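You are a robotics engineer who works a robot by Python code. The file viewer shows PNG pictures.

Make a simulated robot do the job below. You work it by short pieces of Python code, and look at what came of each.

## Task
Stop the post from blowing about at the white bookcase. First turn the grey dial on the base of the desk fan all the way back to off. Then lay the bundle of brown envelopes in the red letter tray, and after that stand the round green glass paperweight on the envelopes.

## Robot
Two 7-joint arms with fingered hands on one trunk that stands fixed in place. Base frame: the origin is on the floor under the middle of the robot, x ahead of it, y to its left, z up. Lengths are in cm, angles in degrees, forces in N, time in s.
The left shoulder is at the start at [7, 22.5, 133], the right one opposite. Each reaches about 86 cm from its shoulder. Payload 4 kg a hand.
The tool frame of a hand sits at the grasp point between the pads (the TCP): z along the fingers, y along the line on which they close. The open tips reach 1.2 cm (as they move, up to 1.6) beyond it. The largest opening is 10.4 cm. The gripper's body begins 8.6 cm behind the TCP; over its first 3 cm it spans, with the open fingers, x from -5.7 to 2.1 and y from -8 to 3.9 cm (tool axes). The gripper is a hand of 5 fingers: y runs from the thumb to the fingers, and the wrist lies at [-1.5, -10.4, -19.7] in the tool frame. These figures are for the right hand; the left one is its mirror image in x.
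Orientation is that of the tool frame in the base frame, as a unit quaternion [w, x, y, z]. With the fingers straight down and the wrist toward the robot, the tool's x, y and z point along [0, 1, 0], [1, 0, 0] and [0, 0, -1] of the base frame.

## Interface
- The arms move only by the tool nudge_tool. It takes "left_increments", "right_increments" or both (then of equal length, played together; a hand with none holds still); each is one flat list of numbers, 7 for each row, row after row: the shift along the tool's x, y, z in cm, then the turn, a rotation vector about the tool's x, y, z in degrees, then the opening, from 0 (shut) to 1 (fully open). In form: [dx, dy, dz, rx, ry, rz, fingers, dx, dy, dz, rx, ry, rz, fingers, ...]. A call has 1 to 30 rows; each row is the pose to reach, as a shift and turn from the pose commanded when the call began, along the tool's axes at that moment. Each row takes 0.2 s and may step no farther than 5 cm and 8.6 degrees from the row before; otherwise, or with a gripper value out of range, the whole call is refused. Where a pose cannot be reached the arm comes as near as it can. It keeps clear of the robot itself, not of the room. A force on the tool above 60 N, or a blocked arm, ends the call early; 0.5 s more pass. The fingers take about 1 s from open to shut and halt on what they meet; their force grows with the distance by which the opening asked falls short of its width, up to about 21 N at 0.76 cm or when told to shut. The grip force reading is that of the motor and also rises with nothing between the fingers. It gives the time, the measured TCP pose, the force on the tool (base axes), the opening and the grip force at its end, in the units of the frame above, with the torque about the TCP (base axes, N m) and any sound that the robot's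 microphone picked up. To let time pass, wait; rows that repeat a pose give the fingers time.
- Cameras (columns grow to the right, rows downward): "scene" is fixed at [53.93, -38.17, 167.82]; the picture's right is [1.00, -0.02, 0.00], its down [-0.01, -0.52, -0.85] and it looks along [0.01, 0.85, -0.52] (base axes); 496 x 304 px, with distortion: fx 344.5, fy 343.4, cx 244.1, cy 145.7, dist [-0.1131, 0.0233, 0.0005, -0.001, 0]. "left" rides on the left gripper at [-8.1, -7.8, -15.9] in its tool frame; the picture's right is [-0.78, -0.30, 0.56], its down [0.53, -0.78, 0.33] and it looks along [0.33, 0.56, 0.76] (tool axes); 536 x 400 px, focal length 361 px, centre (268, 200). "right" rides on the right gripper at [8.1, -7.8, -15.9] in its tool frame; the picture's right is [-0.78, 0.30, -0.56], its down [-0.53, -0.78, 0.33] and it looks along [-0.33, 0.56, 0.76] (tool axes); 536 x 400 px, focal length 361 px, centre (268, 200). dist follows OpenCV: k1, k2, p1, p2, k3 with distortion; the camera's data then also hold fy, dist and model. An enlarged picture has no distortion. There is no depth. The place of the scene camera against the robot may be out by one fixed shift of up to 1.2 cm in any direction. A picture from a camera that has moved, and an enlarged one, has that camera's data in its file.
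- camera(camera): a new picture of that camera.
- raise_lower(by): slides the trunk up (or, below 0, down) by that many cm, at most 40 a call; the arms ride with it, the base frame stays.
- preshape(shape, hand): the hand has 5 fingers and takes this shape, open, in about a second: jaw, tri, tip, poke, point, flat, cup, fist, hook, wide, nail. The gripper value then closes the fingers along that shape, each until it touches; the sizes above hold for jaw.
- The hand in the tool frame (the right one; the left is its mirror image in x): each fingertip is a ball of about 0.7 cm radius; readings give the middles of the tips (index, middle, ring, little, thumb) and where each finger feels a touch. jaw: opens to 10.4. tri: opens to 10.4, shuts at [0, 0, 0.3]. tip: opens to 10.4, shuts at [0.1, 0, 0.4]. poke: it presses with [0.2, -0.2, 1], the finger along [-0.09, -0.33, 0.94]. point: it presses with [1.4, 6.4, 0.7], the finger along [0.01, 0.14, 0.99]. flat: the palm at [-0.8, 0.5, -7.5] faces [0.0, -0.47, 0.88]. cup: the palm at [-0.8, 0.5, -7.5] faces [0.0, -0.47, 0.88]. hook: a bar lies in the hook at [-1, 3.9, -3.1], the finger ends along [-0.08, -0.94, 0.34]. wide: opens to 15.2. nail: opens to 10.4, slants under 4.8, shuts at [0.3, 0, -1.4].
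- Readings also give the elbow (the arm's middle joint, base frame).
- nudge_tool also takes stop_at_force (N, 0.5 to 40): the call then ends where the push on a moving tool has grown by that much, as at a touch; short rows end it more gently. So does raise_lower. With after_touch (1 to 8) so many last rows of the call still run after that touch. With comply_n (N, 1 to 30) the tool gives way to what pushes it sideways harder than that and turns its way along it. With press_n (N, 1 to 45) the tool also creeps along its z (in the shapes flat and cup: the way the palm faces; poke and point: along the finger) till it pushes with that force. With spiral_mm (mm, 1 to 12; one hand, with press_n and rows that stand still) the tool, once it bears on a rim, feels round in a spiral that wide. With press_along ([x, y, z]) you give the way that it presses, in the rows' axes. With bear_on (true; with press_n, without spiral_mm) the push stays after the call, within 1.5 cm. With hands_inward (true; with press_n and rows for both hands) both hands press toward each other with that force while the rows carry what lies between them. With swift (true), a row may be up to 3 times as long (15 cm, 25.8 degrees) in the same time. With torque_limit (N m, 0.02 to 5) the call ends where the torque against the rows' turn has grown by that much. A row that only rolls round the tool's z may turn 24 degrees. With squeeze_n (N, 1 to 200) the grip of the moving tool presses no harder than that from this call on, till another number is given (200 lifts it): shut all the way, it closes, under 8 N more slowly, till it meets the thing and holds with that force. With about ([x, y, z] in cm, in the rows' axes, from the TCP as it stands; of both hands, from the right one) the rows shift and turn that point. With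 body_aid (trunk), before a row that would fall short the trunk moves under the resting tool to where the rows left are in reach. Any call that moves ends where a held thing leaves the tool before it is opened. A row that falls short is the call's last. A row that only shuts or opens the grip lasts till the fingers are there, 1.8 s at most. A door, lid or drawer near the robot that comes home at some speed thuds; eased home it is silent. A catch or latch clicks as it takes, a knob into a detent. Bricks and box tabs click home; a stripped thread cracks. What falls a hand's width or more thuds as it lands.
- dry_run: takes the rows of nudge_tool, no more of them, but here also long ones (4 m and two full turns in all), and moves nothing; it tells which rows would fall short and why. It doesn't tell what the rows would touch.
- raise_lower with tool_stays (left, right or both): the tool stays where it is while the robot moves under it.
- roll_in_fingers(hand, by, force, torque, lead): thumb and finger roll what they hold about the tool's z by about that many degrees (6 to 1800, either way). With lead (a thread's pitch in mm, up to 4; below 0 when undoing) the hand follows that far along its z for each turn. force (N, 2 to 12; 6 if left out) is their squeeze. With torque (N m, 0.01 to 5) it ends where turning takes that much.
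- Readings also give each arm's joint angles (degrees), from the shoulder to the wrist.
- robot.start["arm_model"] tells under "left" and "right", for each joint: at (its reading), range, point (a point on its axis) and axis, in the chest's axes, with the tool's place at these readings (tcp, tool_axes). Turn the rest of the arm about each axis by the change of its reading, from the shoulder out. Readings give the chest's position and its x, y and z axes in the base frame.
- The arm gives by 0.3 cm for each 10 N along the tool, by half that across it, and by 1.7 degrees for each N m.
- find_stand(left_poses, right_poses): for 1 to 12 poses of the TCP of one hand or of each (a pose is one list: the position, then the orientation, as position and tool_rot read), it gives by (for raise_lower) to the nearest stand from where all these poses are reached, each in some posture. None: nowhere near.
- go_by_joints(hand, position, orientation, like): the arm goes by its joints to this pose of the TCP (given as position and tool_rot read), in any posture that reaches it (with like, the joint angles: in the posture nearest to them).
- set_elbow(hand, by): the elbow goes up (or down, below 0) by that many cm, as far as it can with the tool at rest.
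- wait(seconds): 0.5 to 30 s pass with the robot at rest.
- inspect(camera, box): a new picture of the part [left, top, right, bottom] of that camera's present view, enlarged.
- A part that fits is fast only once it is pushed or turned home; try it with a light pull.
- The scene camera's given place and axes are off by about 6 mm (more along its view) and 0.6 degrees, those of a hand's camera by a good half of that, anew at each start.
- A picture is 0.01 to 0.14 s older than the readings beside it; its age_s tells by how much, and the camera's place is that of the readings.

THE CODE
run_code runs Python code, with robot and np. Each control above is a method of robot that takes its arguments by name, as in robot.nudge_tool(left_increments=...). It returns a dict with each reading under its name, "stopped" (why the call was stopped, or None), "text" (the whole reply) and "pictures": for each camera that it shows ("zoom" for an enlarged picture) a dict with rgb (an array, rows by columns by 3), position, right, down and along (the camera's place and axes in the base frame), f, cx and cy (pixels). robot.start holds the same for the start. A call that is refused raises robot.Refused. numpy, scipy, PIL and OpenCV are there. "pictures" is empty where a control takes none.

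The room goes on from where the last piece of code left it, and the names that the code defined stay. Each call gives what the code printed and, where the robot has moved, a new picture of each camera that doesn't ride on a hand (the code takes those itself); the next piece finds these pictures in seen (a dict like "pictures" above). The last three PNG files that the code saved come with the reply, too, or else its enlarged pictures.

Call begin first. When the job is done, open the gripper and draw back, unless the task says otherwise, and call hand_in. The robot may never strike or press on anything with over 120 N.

Request:
begin()

```text
The code runs in /workdir/runs/start0.
clock: 0.0
left_position: [26.66, 35.29, 134.58]
left_tool_rot: [0.001, 0.706, 0.708, 0.0]
left_wrist_force: [0.2, -0.3, -0.8]
left_ft_torque: [-0.01, 0.01, 0.01]
left_grip_width: 10.37
left_gripper_force: 0.1
left_shape: jaw
left_fingertips: [[-0.61, 5.74, 0.23], [1.07, 5.96, 0.49], [2.76, 6.0, 0.02], [4.26, 5.72, -1.83], [0.03, -5.88, 0.24]]
left_joint angles: [69.7, 120.5, -19.6, 137.2, 119.2, -82.3, 31.5]
left_elbow: [-7.31, 51.3, 140.3]
right_position: [36.72, 7.27, 133.62]
right_tool_rot: [0.0, 0.707, 0.707, 0.0]
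right_wrist_force: [-0.2, 0.6, -0.2]
right_ft_torque: [-0.03, -0.02, 0.0]
right_grip_width: 10.35
right_gripper_force: 0.1
right_shape: jaw
right_fingertips: [[0.57, 5.87, 0.32], [-1.12, 5.92, 0.46], [-2.84, 5.85, 0.02], [-4.27, 5.7, -1.87], [0.06, -5.9, 0.16]]
right_joint angles: [138.3, 7.6, -91.4, 110.7, -79.5, 86.1, -77.4]
right_elbow: [28.75, -25.11, 157.44]
trunk travel left (down, up): [-82.5, 11.5]
chest position: [0.02, 0.08, 133.04]
chest axes: [[1.0, 0.0, -0.0001], [0.0, 1.0, -0.0002], [0.0001, 0.0002, 1.0]]
at 0 s; pictures: scene
```

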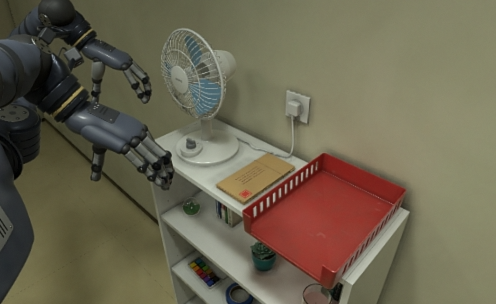

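```python
import numpy as np, json
from PIL import Image
print(robot.start.keys())
for k,v in robot.start.items():
    if k not in('pictures','text'): print(k, v)
p=robot.start['pictures']['scene']
print({k:v for k,v in p.items() if k!='rgb'})
def save(p,name,scale=1):
    im=Image.fromarray(np.asarray(p['rgb']).astype(np.uint8))
    if scale!=1: im=im.resize((int(im.width*scale),int(im.height*scale)),Image.LANCZOS)
    im.save(name)
r=robot.inspect(camera='scene',box=[140,10,420,304]); z1=r['pictures']['zoom']; save(z1,'z1.png')
print({k:v for k,v in z1.items() if k!='rgb'}, z1['rgb'].shape)
r=robot.camera(camera='left'); L0=r['pictures']['left']; save(L0,'l.png',1.5)
r=robot.camera(camera='right'); R0=r['pictures']['right']; save(R0,'r.png',1.5)
print(r['text'])
```

```text
dict_keys(['stopped', 'text', 'clock', 'left_position', 'left_tool_rot', 'left_wrist_force', 'left_ft_torque', 'left_grip_width', 'left_gripper_force', 'left_shape', 'left_fingertips', 'left_joint angles', 'left_elbow', 'right_position', 'right_tool_rot', 'right_wrist_force', 'right_ft_torque', 'right_grip_width', 'right_gripper_force', 'right_shape', 'right_fingertips', 'right_joint angles', 'right_elbow', 'trunk travel left (down, up)', 'chest position', 'chest axes', 'pictures', 'arm_model'])
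stopped None
clock 0.0
left_position [26.66, 35.29, 134.58]
left_tool_rot [0.001, 0.706, 0.708, 0.0]
left_wrist_force [0.2, -0.3, -0.8]
left_ft_torque [-0.01, 0.01, 0.01]
left_grip_width 10.37
left_gripper_force 0.1
left_shape jaw
left_fingertips [[-0.61, 5.74, 0.23], [1.07, 5.96, 0.49], [2.76, 6.0, 0.02], [4.26, 5.72, -1.83], [0.03, -5.88, 0.24]]
left_joint angles [69.7, 120.5, -19.6, 137.2, 119.2, -82.3, 31.5]
left_elbow [-7.31, 51.3, 140.3]
right_position [36.72, 7.27, 133.62]
right_tool_rot [0.0, 0.707, 0.707, 0.0]
right_wrist_force [-0.2, 0.6, -0.2]
right_ft_torque [-0.03, -0.02, 0.0]
right_grip_width 10.35
right_gripper_force 0.1
right_shape jaw
right_fingertips [[0.57, 5.87, 0.32], [-1.12, 5.92, 0.46], [-2.84, 5.85, 0.02], [-4.27, 5.7, -1.87], [0.06, -5.9, 0.16]]
right_joint angles [138.3, 7.6, -91.4, 110.7, -79.5, 86.1, -77.4]
right_elbow [28.75, -25.11, 157.44]
trunk travel left (down, up) [-82.5, 11.5]
chest position [0.02, 0.08, 133.04]
chest axes [[1.0, 0.0, -0.0001], [0.0, 1.0, -0.0002], [0.0001, 0.0002, 1.0]]
arm_model {'left': {'at': [69.66, 120.51, -19.57, 137.21, 119.22, -82.29, 31.51], 'range': [[-66.0, 170.0], [-23.0, 147.0], [-147.0, 147.0], [2.0, 144.0], [-164.0, 164.0], [-115.0, 115.0], [-172.0, 172.0]], 'point': [[6.99, 15.48, 0.01], [6.99, 22.48, 0.01], [2.27, 31.0, 1.76], [-7.53, 51.24, 7.41], [0.2, 47.54, 12.79], [16.13, 36.65, 21.27], [19.44, 36.65, 16.89]], 'axis': [[0.0, -1.0, -0.0002], [0.3475, -0.0002, 0.9377], [0.4761, -0.8615, -0.1766], [0.6448, 0.4785, -0.5961], [-0.7556, 0.5168, -0.4025], [-0.4155, -0.8532, -0.3154], [-0.6032, -0.0011, 0.7976]], 'slides': [False, False, False, False, False, False, False], 'tcp': [26.61, 35.17, 1.57], 'tool_axes': [[-0.0016, 1.0, 0.0002], [1.0, 0.0016, 0.0018], [0.0018, 0.0002, -1.0]]}, 'right': {'at': [138.28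, 7.6, -91.43, 110.69, -79.5, 86.14, -77.4], 'range': [[-66.0, 170.0], [-23.0, 147.0], [-147.0, 147.0], [2.0, 144.0], [-164.0, 164.0], [-115.0, 115.0], [-172.0, 172.0]], 'point': [[6.99, -15.52, 0.0], [6.99, -22.52, 0.0], [13.51, -23.84, 7.33], [28.96, -24.91, 24.59], [28.95, -14.8, 24.2], [26.14, 5.73, 20.31], [29.45, 5.73, 15.92]], 'axis': [[0.0, -1.0, -0.0002], [0.7465, 0.0001, -0.6654], [0.6595, -0.1324, 0.7399], [-0.7441, 0.0246, 0.6676], [-0.1333, 0.9738, -0.1845], [-0.7793, -0.218, -0.5875], [0.6019, 0.0002, -0.7986]], 'slides': [False, False, False, False, False, False, False], 'tcp': [36.59, 7.23, 0.59], 'tool_axes': [[0.0, 1.0, 0.0003], [1.0, 0.0, 0.0001], [0.0001, 0.0003, -1.0]]}}
{'position': array([ 53.93, -38.17, 167.82]), 'right': array([ 0.9999, -0.0157,  0.    ]), 'down': array([-0.0082, -0.522 , -0.8529]), 'along': array([ 0.0133,  0.8528, -0.522 ]), 'f': 344.5, 'cx': 244.1, 'cy': 145.7, 'fy': 343.4, 'dist': array([-0.1131,  0.0233,  0.0005, -0.001 ,  0.    ]), 'model': 'radial', 'age_s': 0.106}
{'position': array([ 53.93, -38.17, 167.82]), 'right': array([ 0.9999, -0.0157,  0.    ]), 'down': array([-0.0082, -0.522 , -0.8529]), 'along': array([ 0.0133,  0.8528, -0.522 ]), 'f': 338.2, 'cx': 218.3, 'cy': 140.4, 'age_s': 0.081} (305, 496, 3)
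taken
at 3 s; pictures: z1.png, l.png, r.png
```

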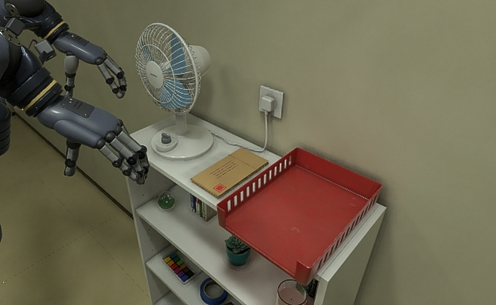

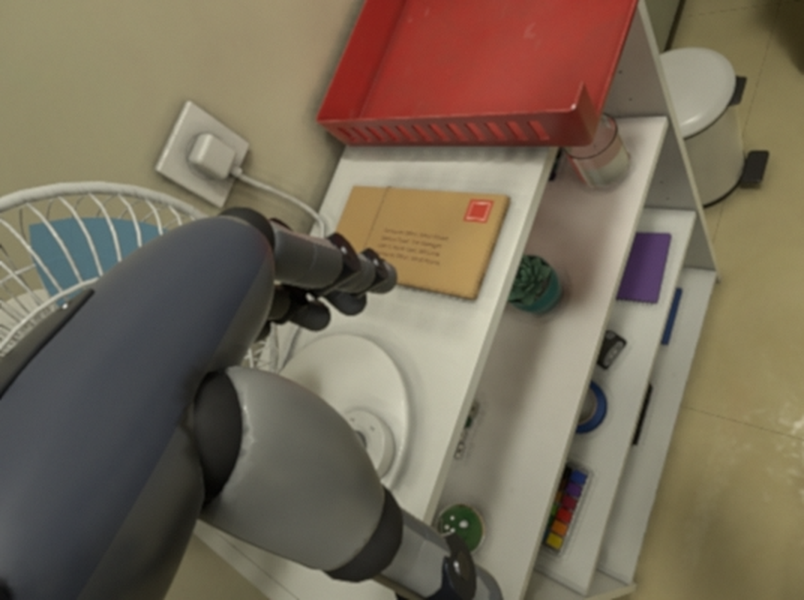

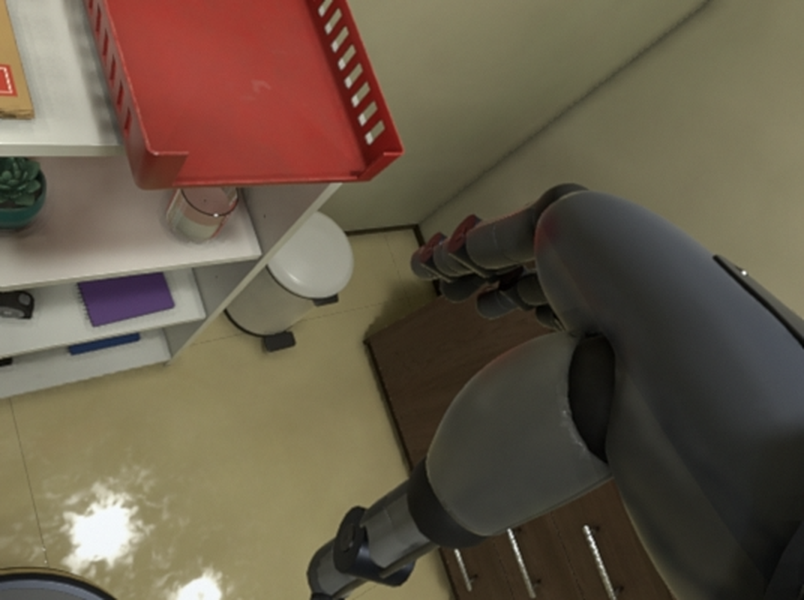

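```python
def zoom(cam,box,name,scale=2):
    r=robot.inspect(camera=cam,box=box); z=r['pictures']['zoom']; save(z,name,scale); return z
zd=zoom('scene',[165,125,245,175],'z1.png')
zp=zoom('scene',[155,180,255,240],'z2.png')
ze=zoom('scene',[205,140,315,215],'z3.png')
for p in (L0,R0): print({k:v for k,v in p.items() if k!='rgb'})
```

```text
{'position': array([ 18.82,  26.93, 150.41]), 'right': array([-0.2941, -0.7761, -0.5578]), 'down': array([-0.777 ,  0.5341, -0.3334]), 'along': array([ 0.5567,  0.3353, -0.7601]), 'f': 360.9, 'cx': 268.0, 'cy': 200.0, 'age_s': 0.052}
{'position': array([ 28.79,  15.35, 149.35]), 'right': array([ 0.2975, -0.7761,  0.5561]), 'down': array([-0.7763, -0.5356, -0.3323]), 'along': array([ 0.5557, -0.333 , -0.7617]), 'f': 360.9, 'cx': 268.0, 'cy': 200.0, 'age_s': 0.045}
at 6 s; pictures: z1.png, z2.png, z3.png
```

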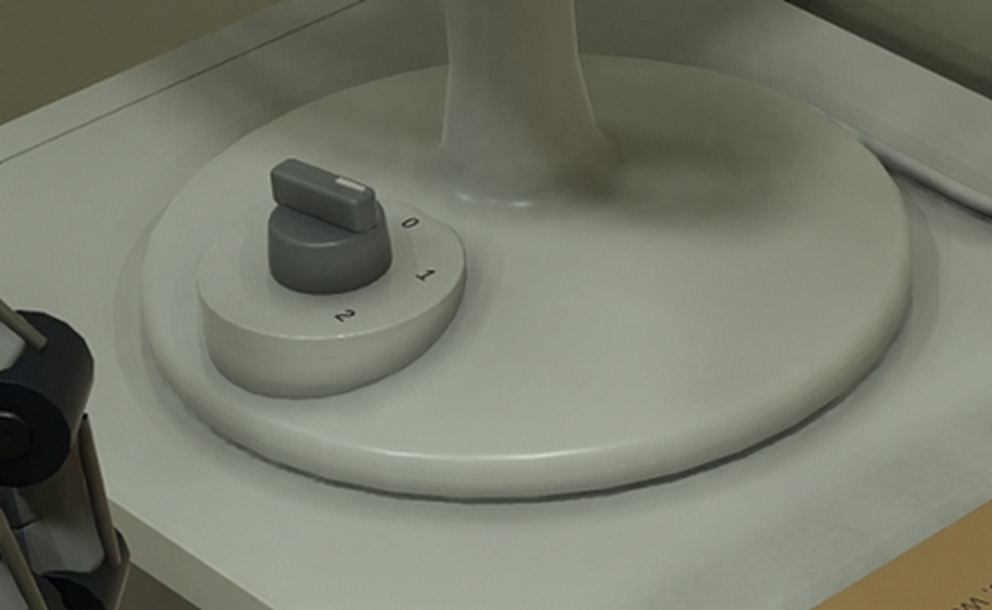

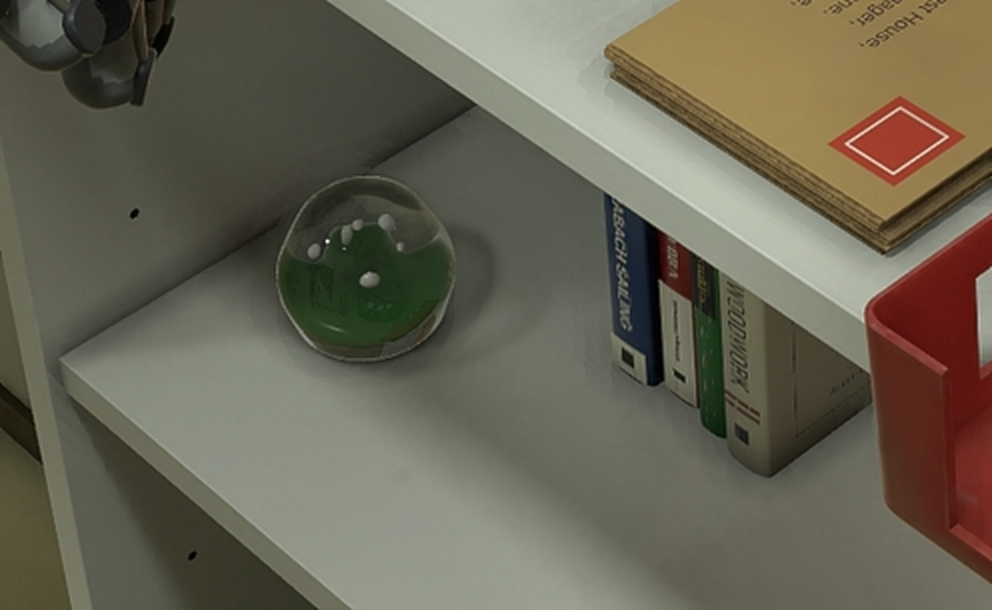

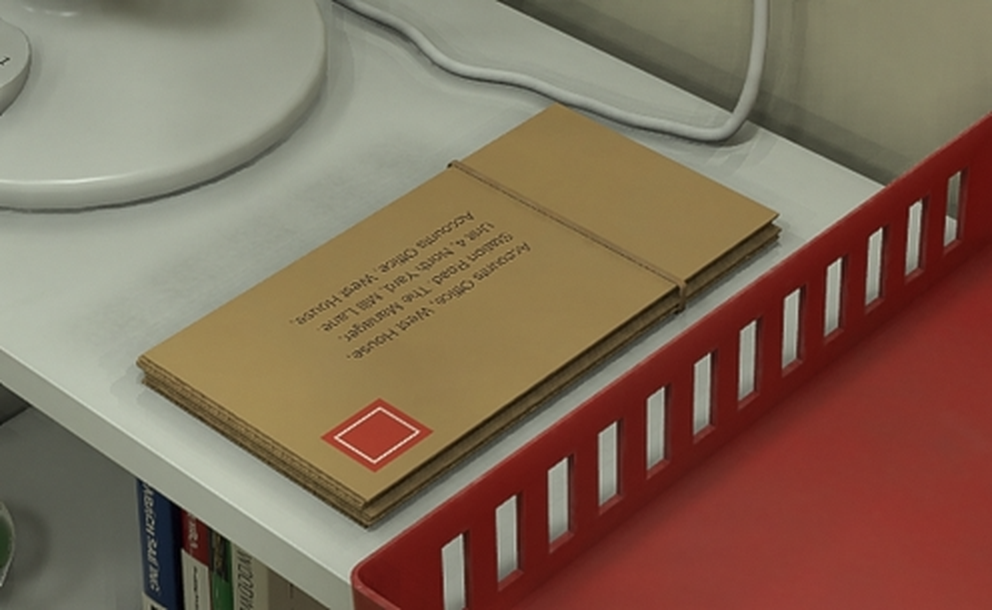

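```python
import cv2
from scipy.spatial.transform import Rotation as Rot
np.set_printoptions(precision=2,suppress=True)
def ray(p,u,v,s=1):
    u=(u+0.5)/s-0.5 if s!=1 else u; v=(v+0.5)/s-0.5 if s!=1 else v
    if 'dist' in p and p['dist'] is not None:
        K=np.array([[p['f'],0,p['cx']],[0,p.get('fy',p['f']),p['cy']],[0,0,1.]])
        x,y=cv2.undistortPoints(np.array([[[u,v]]],float),K,np.array(p['dist']))[0,0]
    else: x=(u-p['cx'])/p['f']; y=(v-p['cy'])/p['f']
    d=np.array(p['along'])+x*np.array(p['right'])+y*np.array(p['down'])
    return np.array(p['position'],float),d/np.linalg.norm(d)
def tri(*rays):
    A=np.zeros((3,3));b=np.zeros(3)
    for o,d in rays:
        M=np.eye(3)-np.outer(d,d);A+=M;b+=M@o
    X=np.linalg.solve(A,b)
    return X,np.array([np.linalg.norm(np.cross(X-o,d)) for o,d in rays])
def onz(r,z):
    o,d=r; return o+d*(z-o[2])/d[2]
def proj(p,X,s=1):
    X=np.array(X,float)-p['position']; z=X@p['along']; x=X@p['right']/z; y=X@p['down']/z
    if 'dist' in p:
        k=p['dist']; r2=x*x+y*y; c=1+k[0]*r2+k[1]*r2*r2
        x,y=x*c+2*k[2]*x*y+k[3]*(r2+2*x*x), y*c+k[2]*(r2+2*y*y)+2*k[3]*x*y
    u=p['cx']+p['f']*x; v=p['cy']+p.get('fy',p['f'])*y
    return np.array([(u+.5)*s-.5,(v+.5)*s-.5])
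print('env FR',tri(ray(ze,368,502,2),ray(L0,509,194,1.5),ray(R0,32,113,1.5)))
print('env FL',tri(ray(ze,137,358,2),ray(L0,476,295,1.5)))
print('env BR',tri(ray(ze,779,215,2),ray(L0,354,186,1.5)))
print('stamp',tri(ray(ze,377,435,2),ray(L0,479,210,1.5)))
print('pw',tri(ray(zp,366,268,2),ray(L0,461,528,1.5)))
S0=robot.start['pictures']['scene']
zf=zoom('scene',[140,15,280,175],'z1.png')
zt=zoom('scene',[230,140,420,300],'z2.png')
zl=zoom('left',[180,200,360,400],'z3.png')
```

```text
env FR (array([ 54.58,  31.36, 107.  ]), array([0.76, 0.53, 0.24]))
env FL (array([ 46.62,  38.96, 107.29]), array([0.65, 0.65]))
env BR (array([ 70.51,  47.32, 107.05]), array([0.8, 0.8]))
stamp (array([ 55.05,  34.79, 107.17]), array([0.59, 0.59]))
pw (array([34.42, 63.58, 77.3 ]), array([0.64, 0.64]))
at 9 s; pictures: z1.png, z2.png, z3.png
```

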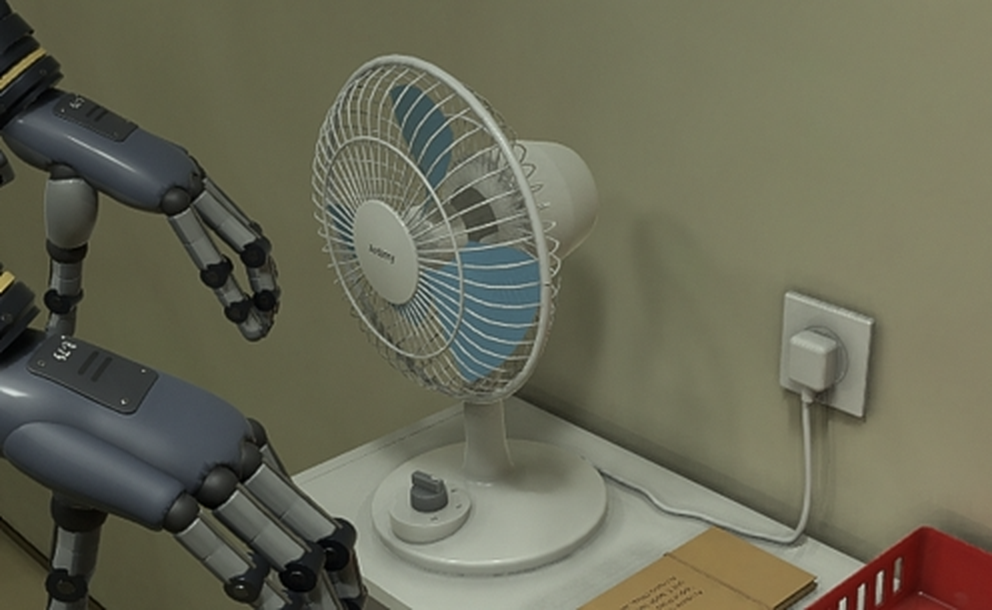

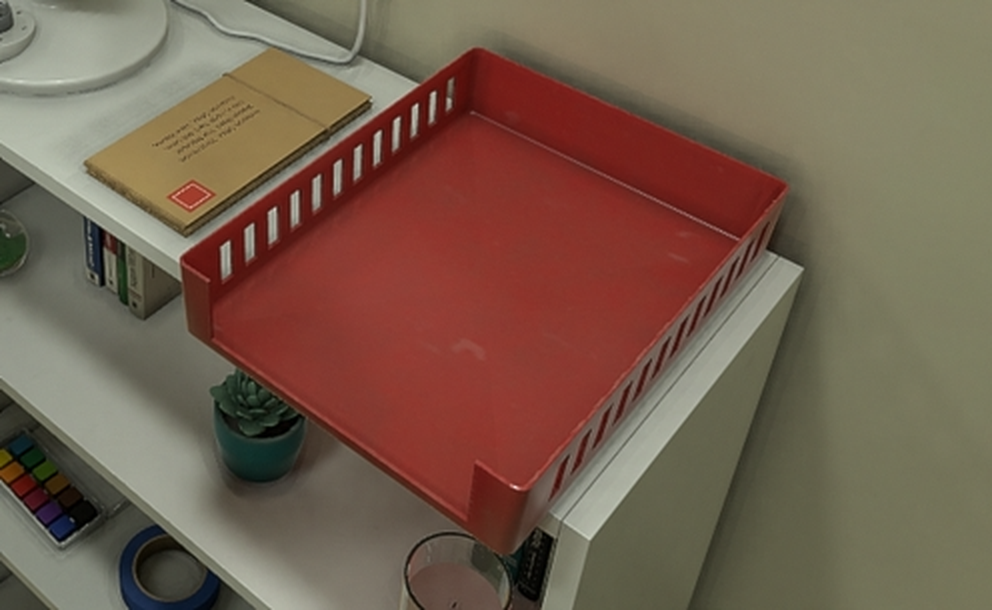

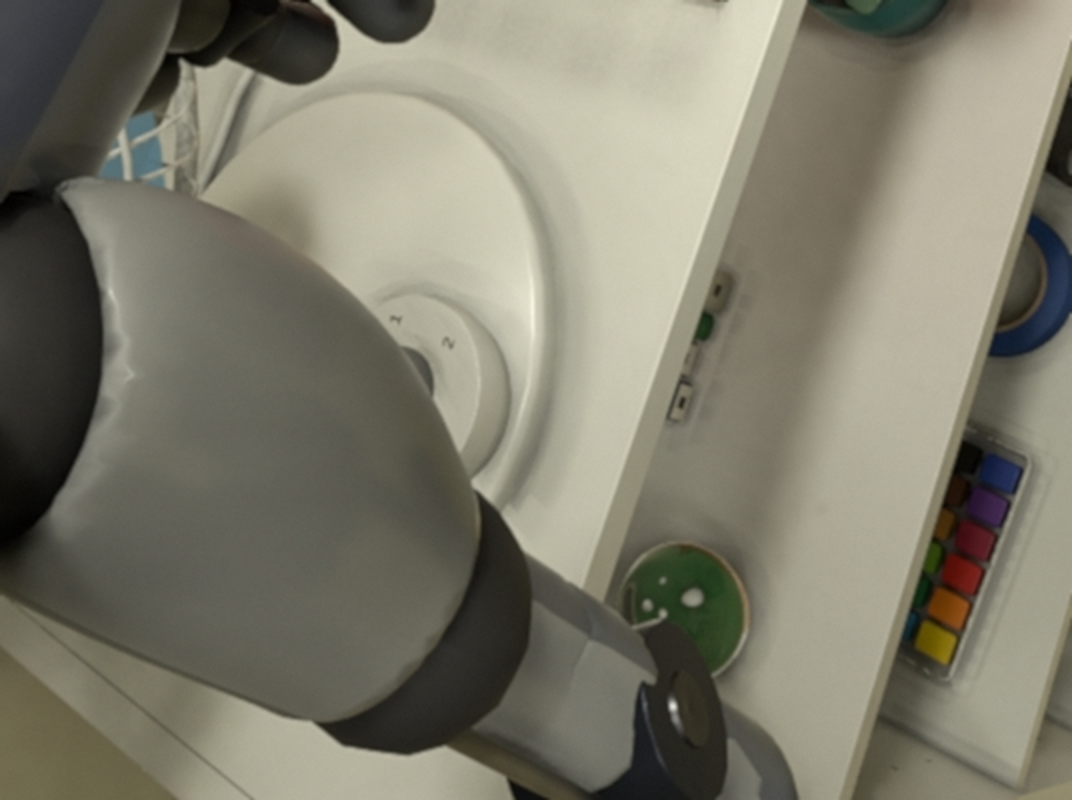

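```python
print('digit1',tri(ray(zd,425,274,2),ray(zl,397,320,2)))
print('digit2',tri(ray(zd,345,315,2),ray(zl,448,343,2)))
print('pw bubble',tri(ray(zp,370,279,2),ray(zl,692,597,2)))
print('tray FL top',tri(ray(zt,210,279,2),ray(L0,583,84,1.5),ray(R0,187,154,1.5)))
print('tray FR top',tri(ray(zt,476,460,2),ray(R0,383,154,1.5)))
print('tray BL top',tri(ray(zt,476,48,2),ray(L0,318,120,1.5)))
for n,(u,v) in dict(topFRcorner=(588,540),topBR=(803,268)).items(): print(n,onz(ray(zt,u,v,2),105.8))
for n,(u,v) in dict(topBL=(512,398),topL=(295,476)).items(): print(n,onz(ray(zf,u,v,2),105.8))
for (u,v) in [(0,352),(360,578)]: print('edge',onz(ray(ze,u,v,2),105.8))
for (u,v) in [(778,0),(585,580)]: print('edgeL',onz(ray(zl,u,v,2),105.8))
for (u,v) in [(0,156),(120,146)]: print('edgeR',onz(ray(R0,u,v,1.5),105.8))
print('shelf corner R', tri(ray(L0,667,117,1.5),ray(R0,261,252,1.5)))
print('dial top',onz(ray(zd,322,178,2),113.5))
```

```text
digit1 (array([ 40.67,  54.57, 109.97]), array([0.63, 0.63]))
digit2 (array([ 38.8 ,  52.71, 109.97]), array([0.57, 0.57]))
pw bubble (array([34.7 , 62.93, 77.35]), array([0.59, 0.59]))
tray FL top (array([ 55.9 ,  20.56, 111.99]), array([0.68, 0.57, 0.18]))
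tray FR top (array([ 70.19,   6.76, 111.83]), array([0.35, 0.35]))
tray BL top (array([ 78.5 ,  46.45, 112.37]), array([0.86, 0.86]))
topFRcorner [ 77.44   6.35 105.8 ]
topBR [ 99.49  28.4  105.8 ]
topBL [ 43.57  84.34 105.8 ]
topL [ 23.76  68.15 105.8 ]
edge [ 41.83  42.1  105.8 ]
edge [ 54.77  29.9  105.8 ]
edgeL [ 45.19  37.4  105.8 ]
edgeL [ 30.19  52.23 105.8 ]
edgeR [ 50.5   30.84 105.8 ]
edgeR [ 57.09  25.56 105.8 ]
shelf corner R (array([76.71,  7.9 , 72.05]), array([0.31, 0.31]))
dial top [ 38.65  54.56 113.5 ]
at 9 s; pictures: none, as the robot has not moved
```

```python
ST=dict(robot.start)
def upd(r):
    for k,v in r.items():
        if k not in('pictures','text'): ST[k]=v
    return r
def q2R(q): return Rot.from_quat([q[1],q[2],q[3],q[0]]).as_matrix()
def R2q(R):
    x,y,z,w=Rot.from_matrix(R).as_quat(); return [float(w),float(x),float(y),float(z)]
RD=np.array([[0,1,0],[1,0,0],[0,0,-1.]]).T
def ori(yaw,pitch=0,roll=0,spin=0):
    # yaw: heading of tool y; pitch: fingers tilt toward heading; roll: fingers tilt to left of heading; spin about tool z
    return Rot.from_euler('z',yaw,degrees=True).as_matrix()@Rot.from_euler('y',-pitch,degrees=True).as_matrix()@Rot.from_euler('x',roll,degrees=True).as_matrix()@RD@Rot.from_euler('z',spin,degrees=True).as_matrix()
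def pose(h): return np.array(ST[h+'_position'],float),q2R(ST[h+'_tool_rot'])
U=np.array([1,-1,0])/2**.5; N=np.array([1,1,0])/2**.5; Z=np.array([0,0,1.])
def B(u,n,z): return u*U+n*N+z*Z
def toB(X): X=np.array(X); return np.array([X@U,X@N,X[2]])
GR={'left':1.0,'right':1.0}
def rows_to(h,way,g=None,step=3.0,rstep=6.0,start=None):
    p0,R0_=pose(h) if start is None else start
    g=GR[h] if g is None else g
    rows=[];pa,Ra=p0,R0_
    for p,R in way:
        p=pa if p is None else np.array(p,float); R=Ra if R is None else R
        rv=Rot.from_matrix(Ra.T@R).as_rotvec()
        n=max(1,int(np.ceil(max(np.linalg.norm(p-pa)/step,np.degrees(np.linalg.norm(rv))/rstep))))
        for i in range(1,n+1):
            t=i/n; pi=pa+(p-pa)*t; Ri=Ra@Rot.from_rotvec(rv*t).as_matrix()
            rows.append(list(R0_.T@(pi-p0))+list(Rot.from_matrix(R0_.T@Ri).as_rotvec(degrees=True))+[g])
        pa,Ra=p,R
    return rows
def flat(rows): return [float(x) for r in rows for x in r]
def brief(h,r=None):
    p,R=pose(h)
    print(h,'t',ST.get('clock'),'pos',p,'B',toB(p),'F',ST[h+'_wrist_force'],'T',ST[h+'_ft_torque'],'w',ST[h+'_grip_width'],'gf',ST[h+'_gripper_force'],'\n  q',ST[h+'_joint angles'],'elbowB',toB(ST[h+'_elbow']),'stopped',ST.get('stopped'))
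def dry(h,way,**kw):
    rows=rows_to(h,way,**kw)
    r=robot.dry_run(**{h+'_increments':flat(rows)}); print(len(rows),'rows:',r['text']); return r
def go(h,way,g=None,step=3.0,rstep=6.0,verbose=False,**kw):
    if g is not None: GR[h]=g
    rows=rows_to(h,way,step=step,rstep=rstep)
    assert len(rows)<=30,len(rows)
    r=upd(robot.nudge_tool(**{h+'_increments':flat(rows)},**kw))
    if verbose: print(r['text'])
    else: brief(h)
    return r
def cam(c,name=None,s=1.5):
    p=robot.camera(camera=c)['pictures'][c]
    if name: save(p,name,s)
    return p
CAMO={'left':np.array([-8.1,-7.8,-15.9]),'right':np.array([8.1,-7.8,-15.9])}
def campose(h,p,R):
    s=1 if h=='left' else -1
    return dict(position=p+R@CAMO[h],right=R@np.array([-.776,-.296*s,.557*s]),down=R@np.array([.534*s,-.777,.333]),along=R@np.array([.334*s,.556,.761]),f=361,cx=268,cy=200)
dial=np.array([38.5,54.8,112.5])
print('dial B',toB(dial), 'TCP B', toB(pose('left')[0]))
for pos,o in [(B(-12,47,125),ori(45,30)),(B(-18,45,125),ori(45,40)),(B(-20,45,130),ori(30,30))]:
    c=campose('left',pos,o); print(pos,toB(c['position']),proj(c,dial),proj(c,B(-11,68,135)))
    dry('left',[(pos,o)])
```

```text
dial B [-11.53  65.97 112.5 ] TCP B [ -6.1   43.81 134.58]
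[ 24.75  41.72 125.  ] [ -3.9   32.3  134.87] [348.39 219.44] [215.64  43.19]
9 rows: left hand would fall short: row 2, 3, 4, 5, 6, 7, 8, 9 (row 2: joint 4 at its end (1 is at the shoulder); short by 0.4 cm and 2.0 degrees; the last pose is in reach with the trunk moved by -20.0 cm; with body_aid the robot looks for a place from which the rows are in reach)
left fingertips at the last pose, as now bent (base frame): [[28.8, 44.9, 127.6], [27.7, 46.2, 127.6], [26.4, 47.3, 128.0], [24.5, 47.5, 129.5], [21.2, 38.1, 121.8]]
[ 19.09  44.55 125.  ] [ -9.9   28.8  132.17] [413.83 214.26] [293.8   32.75]
10 rows: left hand would fall short: row 2, 3, 4, 5, 6, 7, 8, 9, 10 (row 2: joint 4 at its end (1 is at the shoulder); short by 0.6 cm and 2.0 degrees; the last pose is in reach with the trunk moved by -25.0 cm; with body_aid the robot looks for a place from which the rows are in reach)
left fingertips at the last pose, as now bent (base frame): [[22.8, 47.3, 128.5], [21.7, 48.6, 128.5], [20.3, 49.7, 128.8], [18.3, 49.7, 130.1], [16.0, 41.4, 121.0]]
[ 17.68  45.96 130.  ] [-15.98  28.7  139.87] [381.67 220.91] [265.89  67.87]
8 rows: left hand would fall short: row 3, 4, 5, 6, 7, 8 (row 3: joint 4 at its end (1 is at the shoulder); short by 1.0 cm and 3.0 degrees; the last pose is in reach with the trunk moved by -10.0 cm; with body_aid the robot looks for a place from which the rows are in reach)
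left fingertips at the last pose, as now bent (base frame): [[22.4, 47.9, 132.6], [21.7, 49.5, 132.6], [20.8, 50.9, 133.0], [19.0, 51.6, 134.5], [13.3, 43.4, 126.9]]
at 11 s; pictures: scene
```

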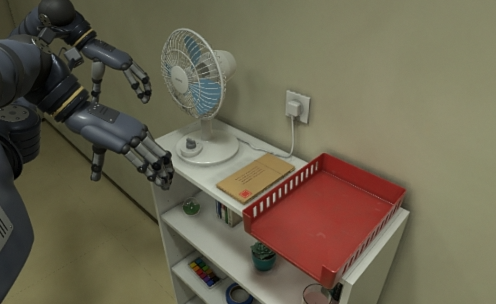

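```python
AM=robot.start['arm_model']
def fk(h,q,chest=None):
    m=AM[h]; chest=np.array(ST['chest position'] if chest is None else chest,float)
    R=np.eye(3);t=np.zeros(3);pts=[]
    for i in range(7):
        a=np.array(m['axis'][i]);a=a/np.linalg.norm(a);c=np.array(m['point'][i])
        pts.append(R@c+t+chest)
        Ri=Rot.from_rotvec(a*np.radians(q[i]-m['at'][i])).as_matrix()
        t=t+R@(c-Ri@c);R=R@Ri
    return R@np.array(m['tcp'])+t+chest,R@np.array(m['tool_axes']).T,np.array(pts)
from scipy.optimize import least_squares
def ik(h,p,R,q0,chest=None,w=0.002,margin=2):
    rg=np.array(AM[h]['range']);q0=np.clip(np.array(q0,float),rg[:,0]+margin+.01,rg[:,1]-margin-.01)
    def f(q):
        P,Rr,_=fk(h,q,chest)
        return np.r_[P-p,Rot.from_matrix(R.T@Rr).as_rotvec()*20,w*(q-q0)]
    s=least_squares(f,q0,bounds=(rg[:,0]+margin,rg[:,1]-margin))
    return s.x,np.linalg.norm(s.fun[:6])
print(fk('left',ST['left_joint angles']))
for pos,o in [(B(-12,50,125),ori(45,10)),(B(-18,50,122),ori(45,15)),(B(-12,48,122),ori(45,0)),(B(-20,48,128),ori(30,10))]:
    c=campose('left',pos,o); print(pos,toB(c['position']),proj(c,dial),proj(c,B(-11,68,135)))
    dry('left',[(pos,o)])
```

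```text
(array([ 26.63,  35.26, 134.62]), array([[-0.,  1.,  0.],
       [ 1.,  0.,  0.],
       [ 0.,  0., -1.]]), array([[  7.01,  15.56, 133.05],
       [  7.01,  22.56, 133.05],
       [  2.29,  31.08, 134.8 ],
       [ -7.51,  51.32, 140.44],
       [  0.22,  47.63, 145.82],
       [ 16.15,  36.74, 154.31],
       [ 19.46,  36.74, 149.93]]))
[ 26.87  43.84 125.  ] [ -3.9   39.56 139.3 ] [315.67 179.04] [143.3  -11.12]
8 rows: left hand would fall short: row 3, 4, 5, 6, 7, 8 (row 3: joint 4 at its end (1 is at the shoulder); short by 0.5 cm and 2.0 degrees; the last pose is in reach with the trunk moved by -10.0 cm; with body_aid the robot looks for a place from which the rows are in reach)
left fingertips at the last pose, as now bent (base frame): [[31.3, 47.4, 125.7], [30.2, 48.7, 125.6], [29.1, 49.9, 126.0], [27.5, 50.5, 127.9], [22.8, 39.7, 123.8]]
[ 22.63  48.08 122.  ] [ -9.9   38.35 135.34] [361.2 141.7] [ 189.63 -106.06]
8 rows: left hand would fall short: row 3, 4, 5, 6, 7, 8 (row 3: joint 4 at its end (1 is at the shoulder); short by 2.0 cm and 5.0 degrees; the last pose is in reach with the trunk moved by -15.0 cm; with body_aid the robot looks for a place from which the rows are in reach)
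left fingertips at the last pose, as now bent (base frame): [[27.1, 51.6, 123.2], [25.9, 52.9, 123.1], [24.7, 54.1, 123.5], [23.1, 54.6, 125.3], [18.6, 44.0, 120.3]]
[ 25.46  42.43 122.  ] [ -3.9  40.2 137.9] [274.   125.27] [  49.56 -103.49]
8 rows: left hand would fall short: row 3, 4, 5, 6, 7, 8 (row 3: joint 4 at its end (1 is at the shoulder); short by 0.6 cm and 2.0 degrees; the last pose is in reach with the trunk moved by -10.0 cm; with body_aid the robot looks for a place from which the rows are in reach)
left fingertips at the last pose, as now bent (base frame): [[30.0, 46.0, 121.7], [28.8, 47.3, 121.6], [27.7, 48.6, 122.0], [26.4, 49.4, 123.9], [21.3, 38.2, 121.8]]
[ 19.8   48.08 128.  ] [-14.88  35.82 142.3 ] [342.12 156.5 ] [198.33 -16.66]
6 rows: every row is in reach
left fingertips at the last pose, as now bent (base frame): [[25.1, 50.4, 128.7], [24.3, 51.9, 128.6], [23.5, 53.4, 129.0], [22.2, 54.4, 130.9], [14.8, 45.1, 126.8]]
at 14 s; pictures: scene
```

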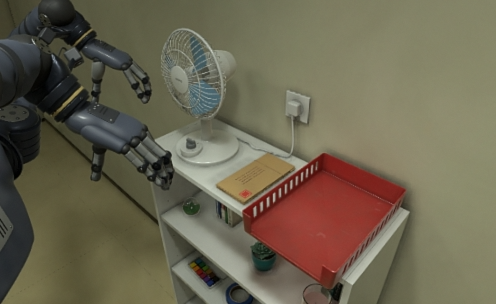

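```python
def onplane(r,nrm,c):
    o,d=r; return o+d*(c-o@nrm)/(d@nrm)
print('post',toB(onz(ray(zf,488,470,2),108.5)),'base L',toB(onz(ray(zf,373,505,2),107)),'base R',toB(onz(ray(zf,607,500,2),107)))
for uu in (-14,-11,-8):
    print(uu,'hub',toB(onplane(ray(zf,381,252,2),U,uu)),'top',toB(onplane(ray(zf,410,57,2),U,uu)),'bot',toB(onplane(ray(zf,470,400,2),U,uu)))
```

```text
post [-15.31  75.69 108.5 ] base L [-20.    65.94 107.  ] base R [ -5.39  81.31 107.  ]
-14 hub [-14.    65.54 132.68] top [-14.    69.88 146.55] bot [-14.    73.16 117.13]
-11 hub [-11.    63.48 134.02] top [-11.    67.65 147.36] bot [-11.    70.81 119.05]
-8 hub [ -8.    61.42 135.35] top [ -8.    65.42 148.16] bot [ -8.    68.45 120.97]
at 14 s; pictures: none, as the robot has not moved
```

```python
r=go('left',[(B(-20,47,128),ori(30,10))])
L1=cam('left','l.png',2)
print(proj(L1,dial))
```

```text
left t 17.3 pos [ 20.31  45.36 129.5 ] B [-17.71  46.44 129.5 ] F [1.1, -0.3, -0.7] T [-0.03, 0.02, -0.02] w 10.38 gf 0.1 
  q [106.5, 138.5, -51.7, 144.0, 100.4, -89.2, 29.7] elbowB [-43.95  20.75 127.65] stopped None
[311.16 171.73]
at 18 s; pictures: scene, l.png
```

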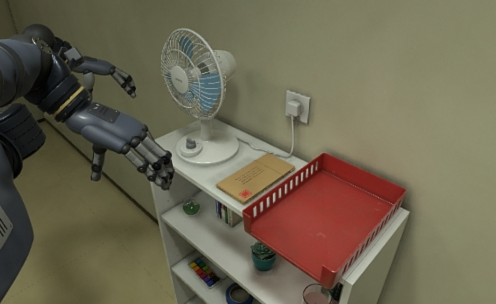

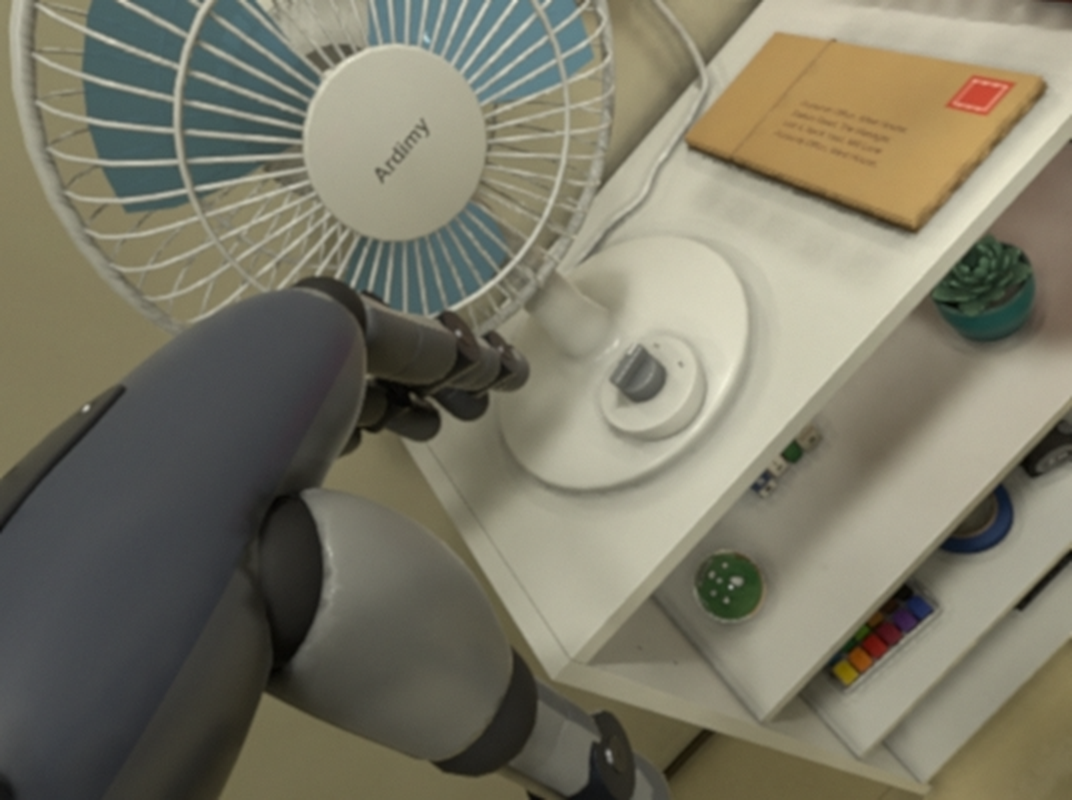

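```python
zd1=zoom('left',[285,160,365,225],'z1.png')
ze1=zoom('left',[330,0,536,130],'z2.png')
zp1=zoom('left',[310,250,420,370],'z3.png')
```

```text
at 21 s; pictures: z1.png, z2.png, z3.png
```

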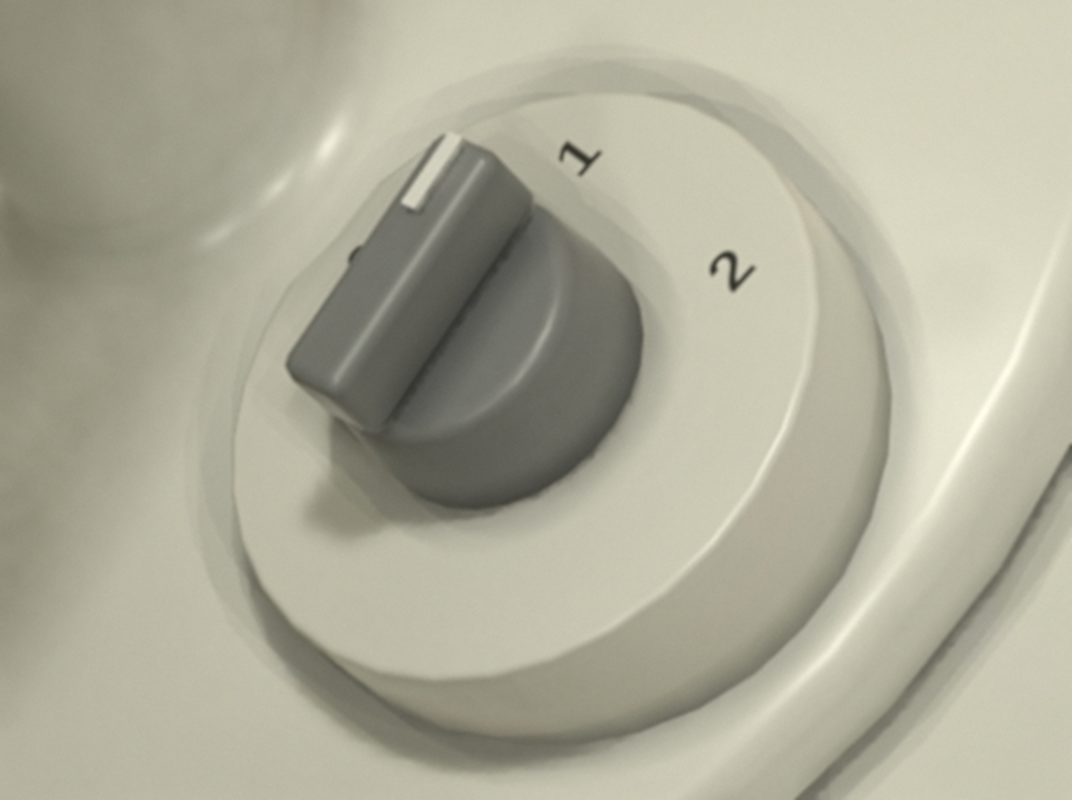

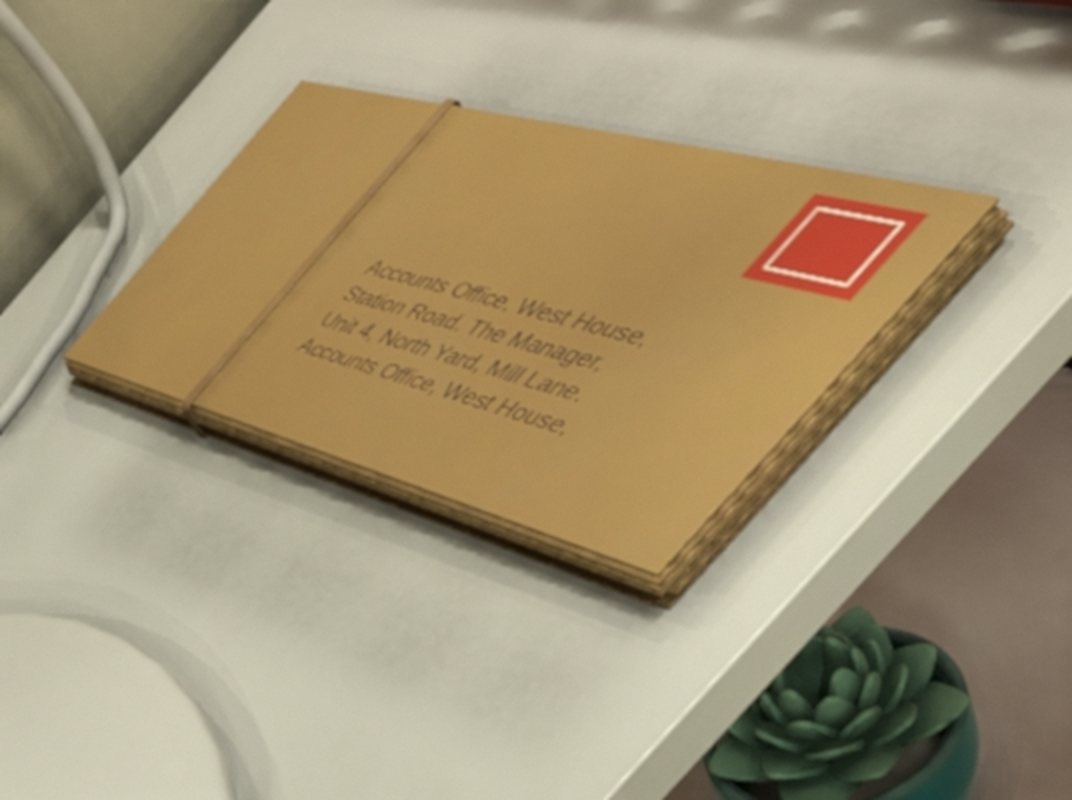

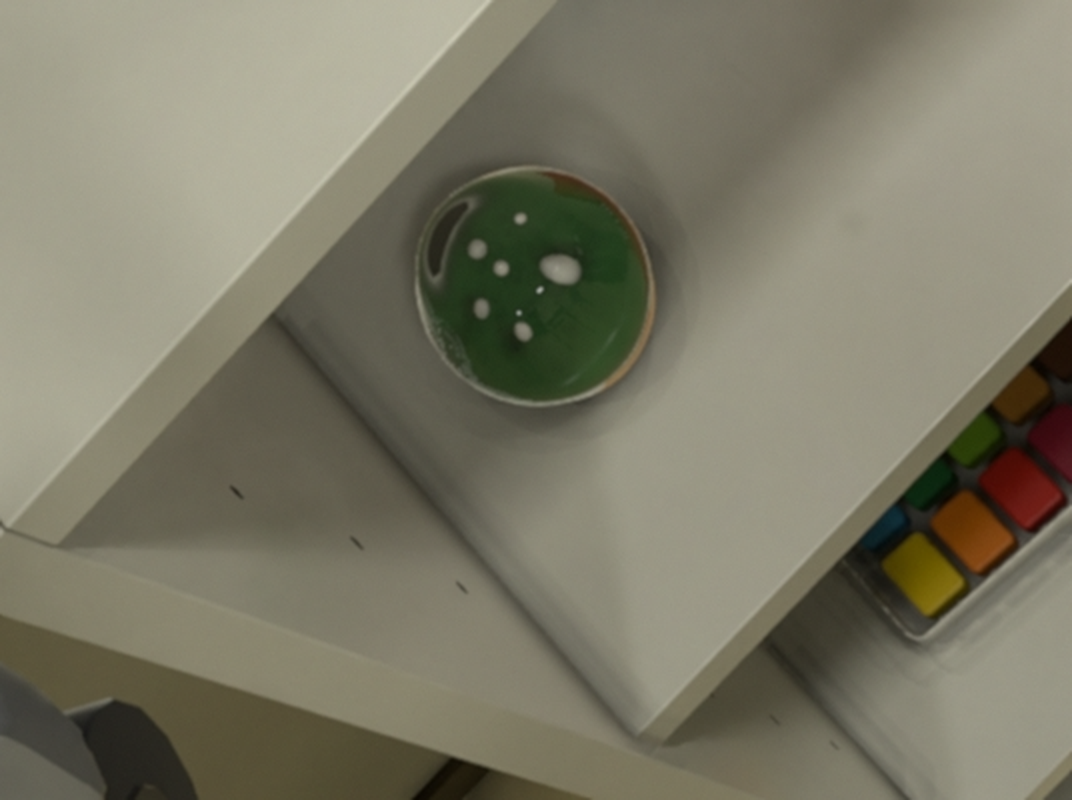

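```python
def T(n,*rays):
    X,e=tri(*rays); print(n,'B',toB(X),'base',X,'err',e); return X
T('d1 LL',ray(zd1,580,157,2),ray(zl,397,320,2))
T('d2 LL',ray(zd1,731,270,2),ray(zl,448,343,2))
T('d1 LS',ray(zd1,580,157,2),ray(zd,425,274,2))
T('d2 LS',ray(zd1,731,270,2),ray(zd,345,315,2))
T('mark LS',ray(zd1,432,171,2),ray(zd,351,184,2))
T('FR LL',ray(ze1,998,196,2),ray(L0,509,194,1.5))
T('FR LR',ray(ze1,998,196,2),ray(R0,32,113,1.5))
T('FR LS',ray(ze1,998,196,2),ray(ze,368,502,2))
T('FL LS',ray(ze1,659,574,2),ray(ze,137,358,2))
T('BL LS',ray(ze1,66,357,2),ray(ze,557,103,2))
T('BR LS',ray(ze1,302,81,2),ray(ze,779,215,2))
T('stamp LL',ray(ze1,835,247,2),ray(L0,479,210,1.5))
T('stamp LS',ray(ze1,835,247,2),ray(ze,377,435,2))
T('pw LS',ray(zp1,535,286,2),ray(zp,366,268,2))
T('shelf corner LS',ray(zp1,640,735,2),ray(zp,61,358,2))
T('hub LS',ray(L1,398,150,2),ray(zf,382,253,2))
# views for the right camera
for pos,o in [(B(12,45,128),ori(100,20)),(B(12,42,125),ori(110,20)),(B(10,42,125),ori(90,15))]:
    c=campose('right',pos,o); print(pos,toB(c['position']),proj(c,dial),proj(c,B(-11,68,135)))
    dry('right',[(pos,o)])
```

```text
d1 LL B [ -9.97  67.74 108.35] base [ 40.85  54.95 108.35] err [0.12 0.12]
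d2 LL B [ -9.98  65.11 108.31] base [ 38.99  53.1  108.31] err [0.14 0.14]
d1 LS B [-10.    67.41 109.68] base [ 40.6   54.74 109.68] err [0.79 0.79]
d2 LS B [-10.01  64.75 109.67] base [ 38.71  52.86 109.67] err [0.75 0.75]
mark LS B [-11.29  66.26 112.38] base [ 38.87  54.84 112.38] err [0.78 0.78]
FR LL B [ 16.99  61.24 105.35] base [ 55.32  31.29 105.35] err [0.04 0.04]
FR LR B [ 16.6   61.05 105.92] base [ 54.91  31.43 105.92] err [0.14 0.14]
FR LS B [ 16.23  61.09 106.77] base [ 54.67  31.72 106.77] err [0.66 0.66]
FL LS B [  5.15  60.82 106.99] base [ 46.65  39.36 106.99] err [0.6 0.6]
BL LS B [  5.34  83.28 106.99] base [ 62.66  55.11 106.99] err [0.95 0.95]
BR LS B [ 16.37  83.39 106.86] base [ 70.55  47.39 106.86] err [0.9 0.9]
stamp LL B [ 14.88  63.87 105.45] base [ 55.68  34.64 105.45] err [0.13 0.13]
stamp LS B [ 14.2   63.56 106.87] base [ 54.99  34.91 106.87] err [0.75 0.75]
pw LS B [-21.18  69.51  76.6 ] base [34.17 64.13 76.6 ] err [0.84 0.84]
shelf corner LS B [-28.01  59.4   74.35] base [22.2  61.81 74.35] err [0.71 0.71]
hub LS B [-12.41  64.31 132.52] base [ 36.7   54.25 132.52] err [0.79 0.79]
[ 40.31  23.33 128.  ] [ 17.81  31.04 140.27] [238.44 167.37] [364.16  53.52]
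17 rows: right hand would fall short: row 16, 17 (row 16: joint 7 at its end (1 is at the shoulder); short by 1.2 cm and 8.0 degrees; another posture of the arm reaches the last pose; with body_aid the robot looks for a place from which the rows are in reach)
right fingertips at the last pose, as now bent (base frame): [[38.6, 28.7, 129.7], [40.2, 29.1, 129.7], [41.9, 29.3, 130.1], [43.6, 28.7, 131.8], [41.1, 18.0, 125.8]]
[ 38.18  21.21 125.  ] [ 20.15  29.26 137.27] [293.49 184.72] [430.22  79.88]
19 rows: right hand would fall short: row 16, 17, 18, 19 (row 16: joint 7 at its end (1 is at the shoulder); short by 0.5 cm and 4.0 degrees; another posture of the arm reaches the last pose; with body_aid the robot looks for a place from which the rows are in reach)
right fingertips at the last pose, as now bent (base frame): [[35.6, 26.3, 126.7], [37.1, 27.0, 126.7], [38.8, 27.4, 127.1], [40.5, 27.1, 128.8], [39.9, 16.1, 122.8]]
[ 36.77  22.63 125.  ] [ 12.51  28.04 138.34] [253.47 126.3 ] [392.09  -3.35]
16 rows: every row is in reach
right fingertips at the last pose, as now bent (base frame): [[36.0, 28.3, 126.2], [37.7, 28.5, 126.2], [39.4, 28.4, 126.6], [40.9, 27.7, 128.4], [36.6, 17.0, 123.3]]
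at 23 s; pictures: scene
```

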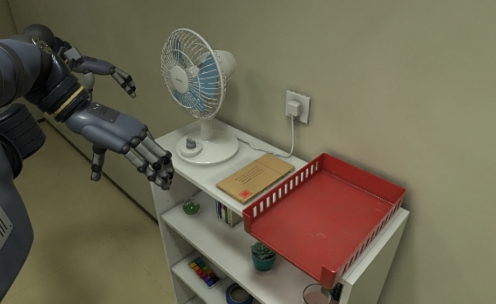

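```python
r=go('right',[(B(16,43,125),ori(88,18))])
R1=cam('right','r.png',2)
c=proj(R1,B(-12,66.5,111)); print(c)
zd2=zoom('right',[int(c[0]-40),int(c[1]-30),int(c[0]+40),int(c[1]+30)],'z1.png')
```

```text
right t 29.4 pos [ 41.57  18.54 125.31] B [ 16.28  42.5  125.31] F [-0.7, -0.2, 1.0] T [-0.01, -0.04, 0.02] w 10.34 gf 0.0 
  q [93.8, 12.6, -79.5, 101.7, -89.9, 46.1, -172.3] elbowB [ 47.28   8.39 135.62] stopped None
[200.49  95.52]
at 30 s; pictures: scene, r.png, z1.png
```

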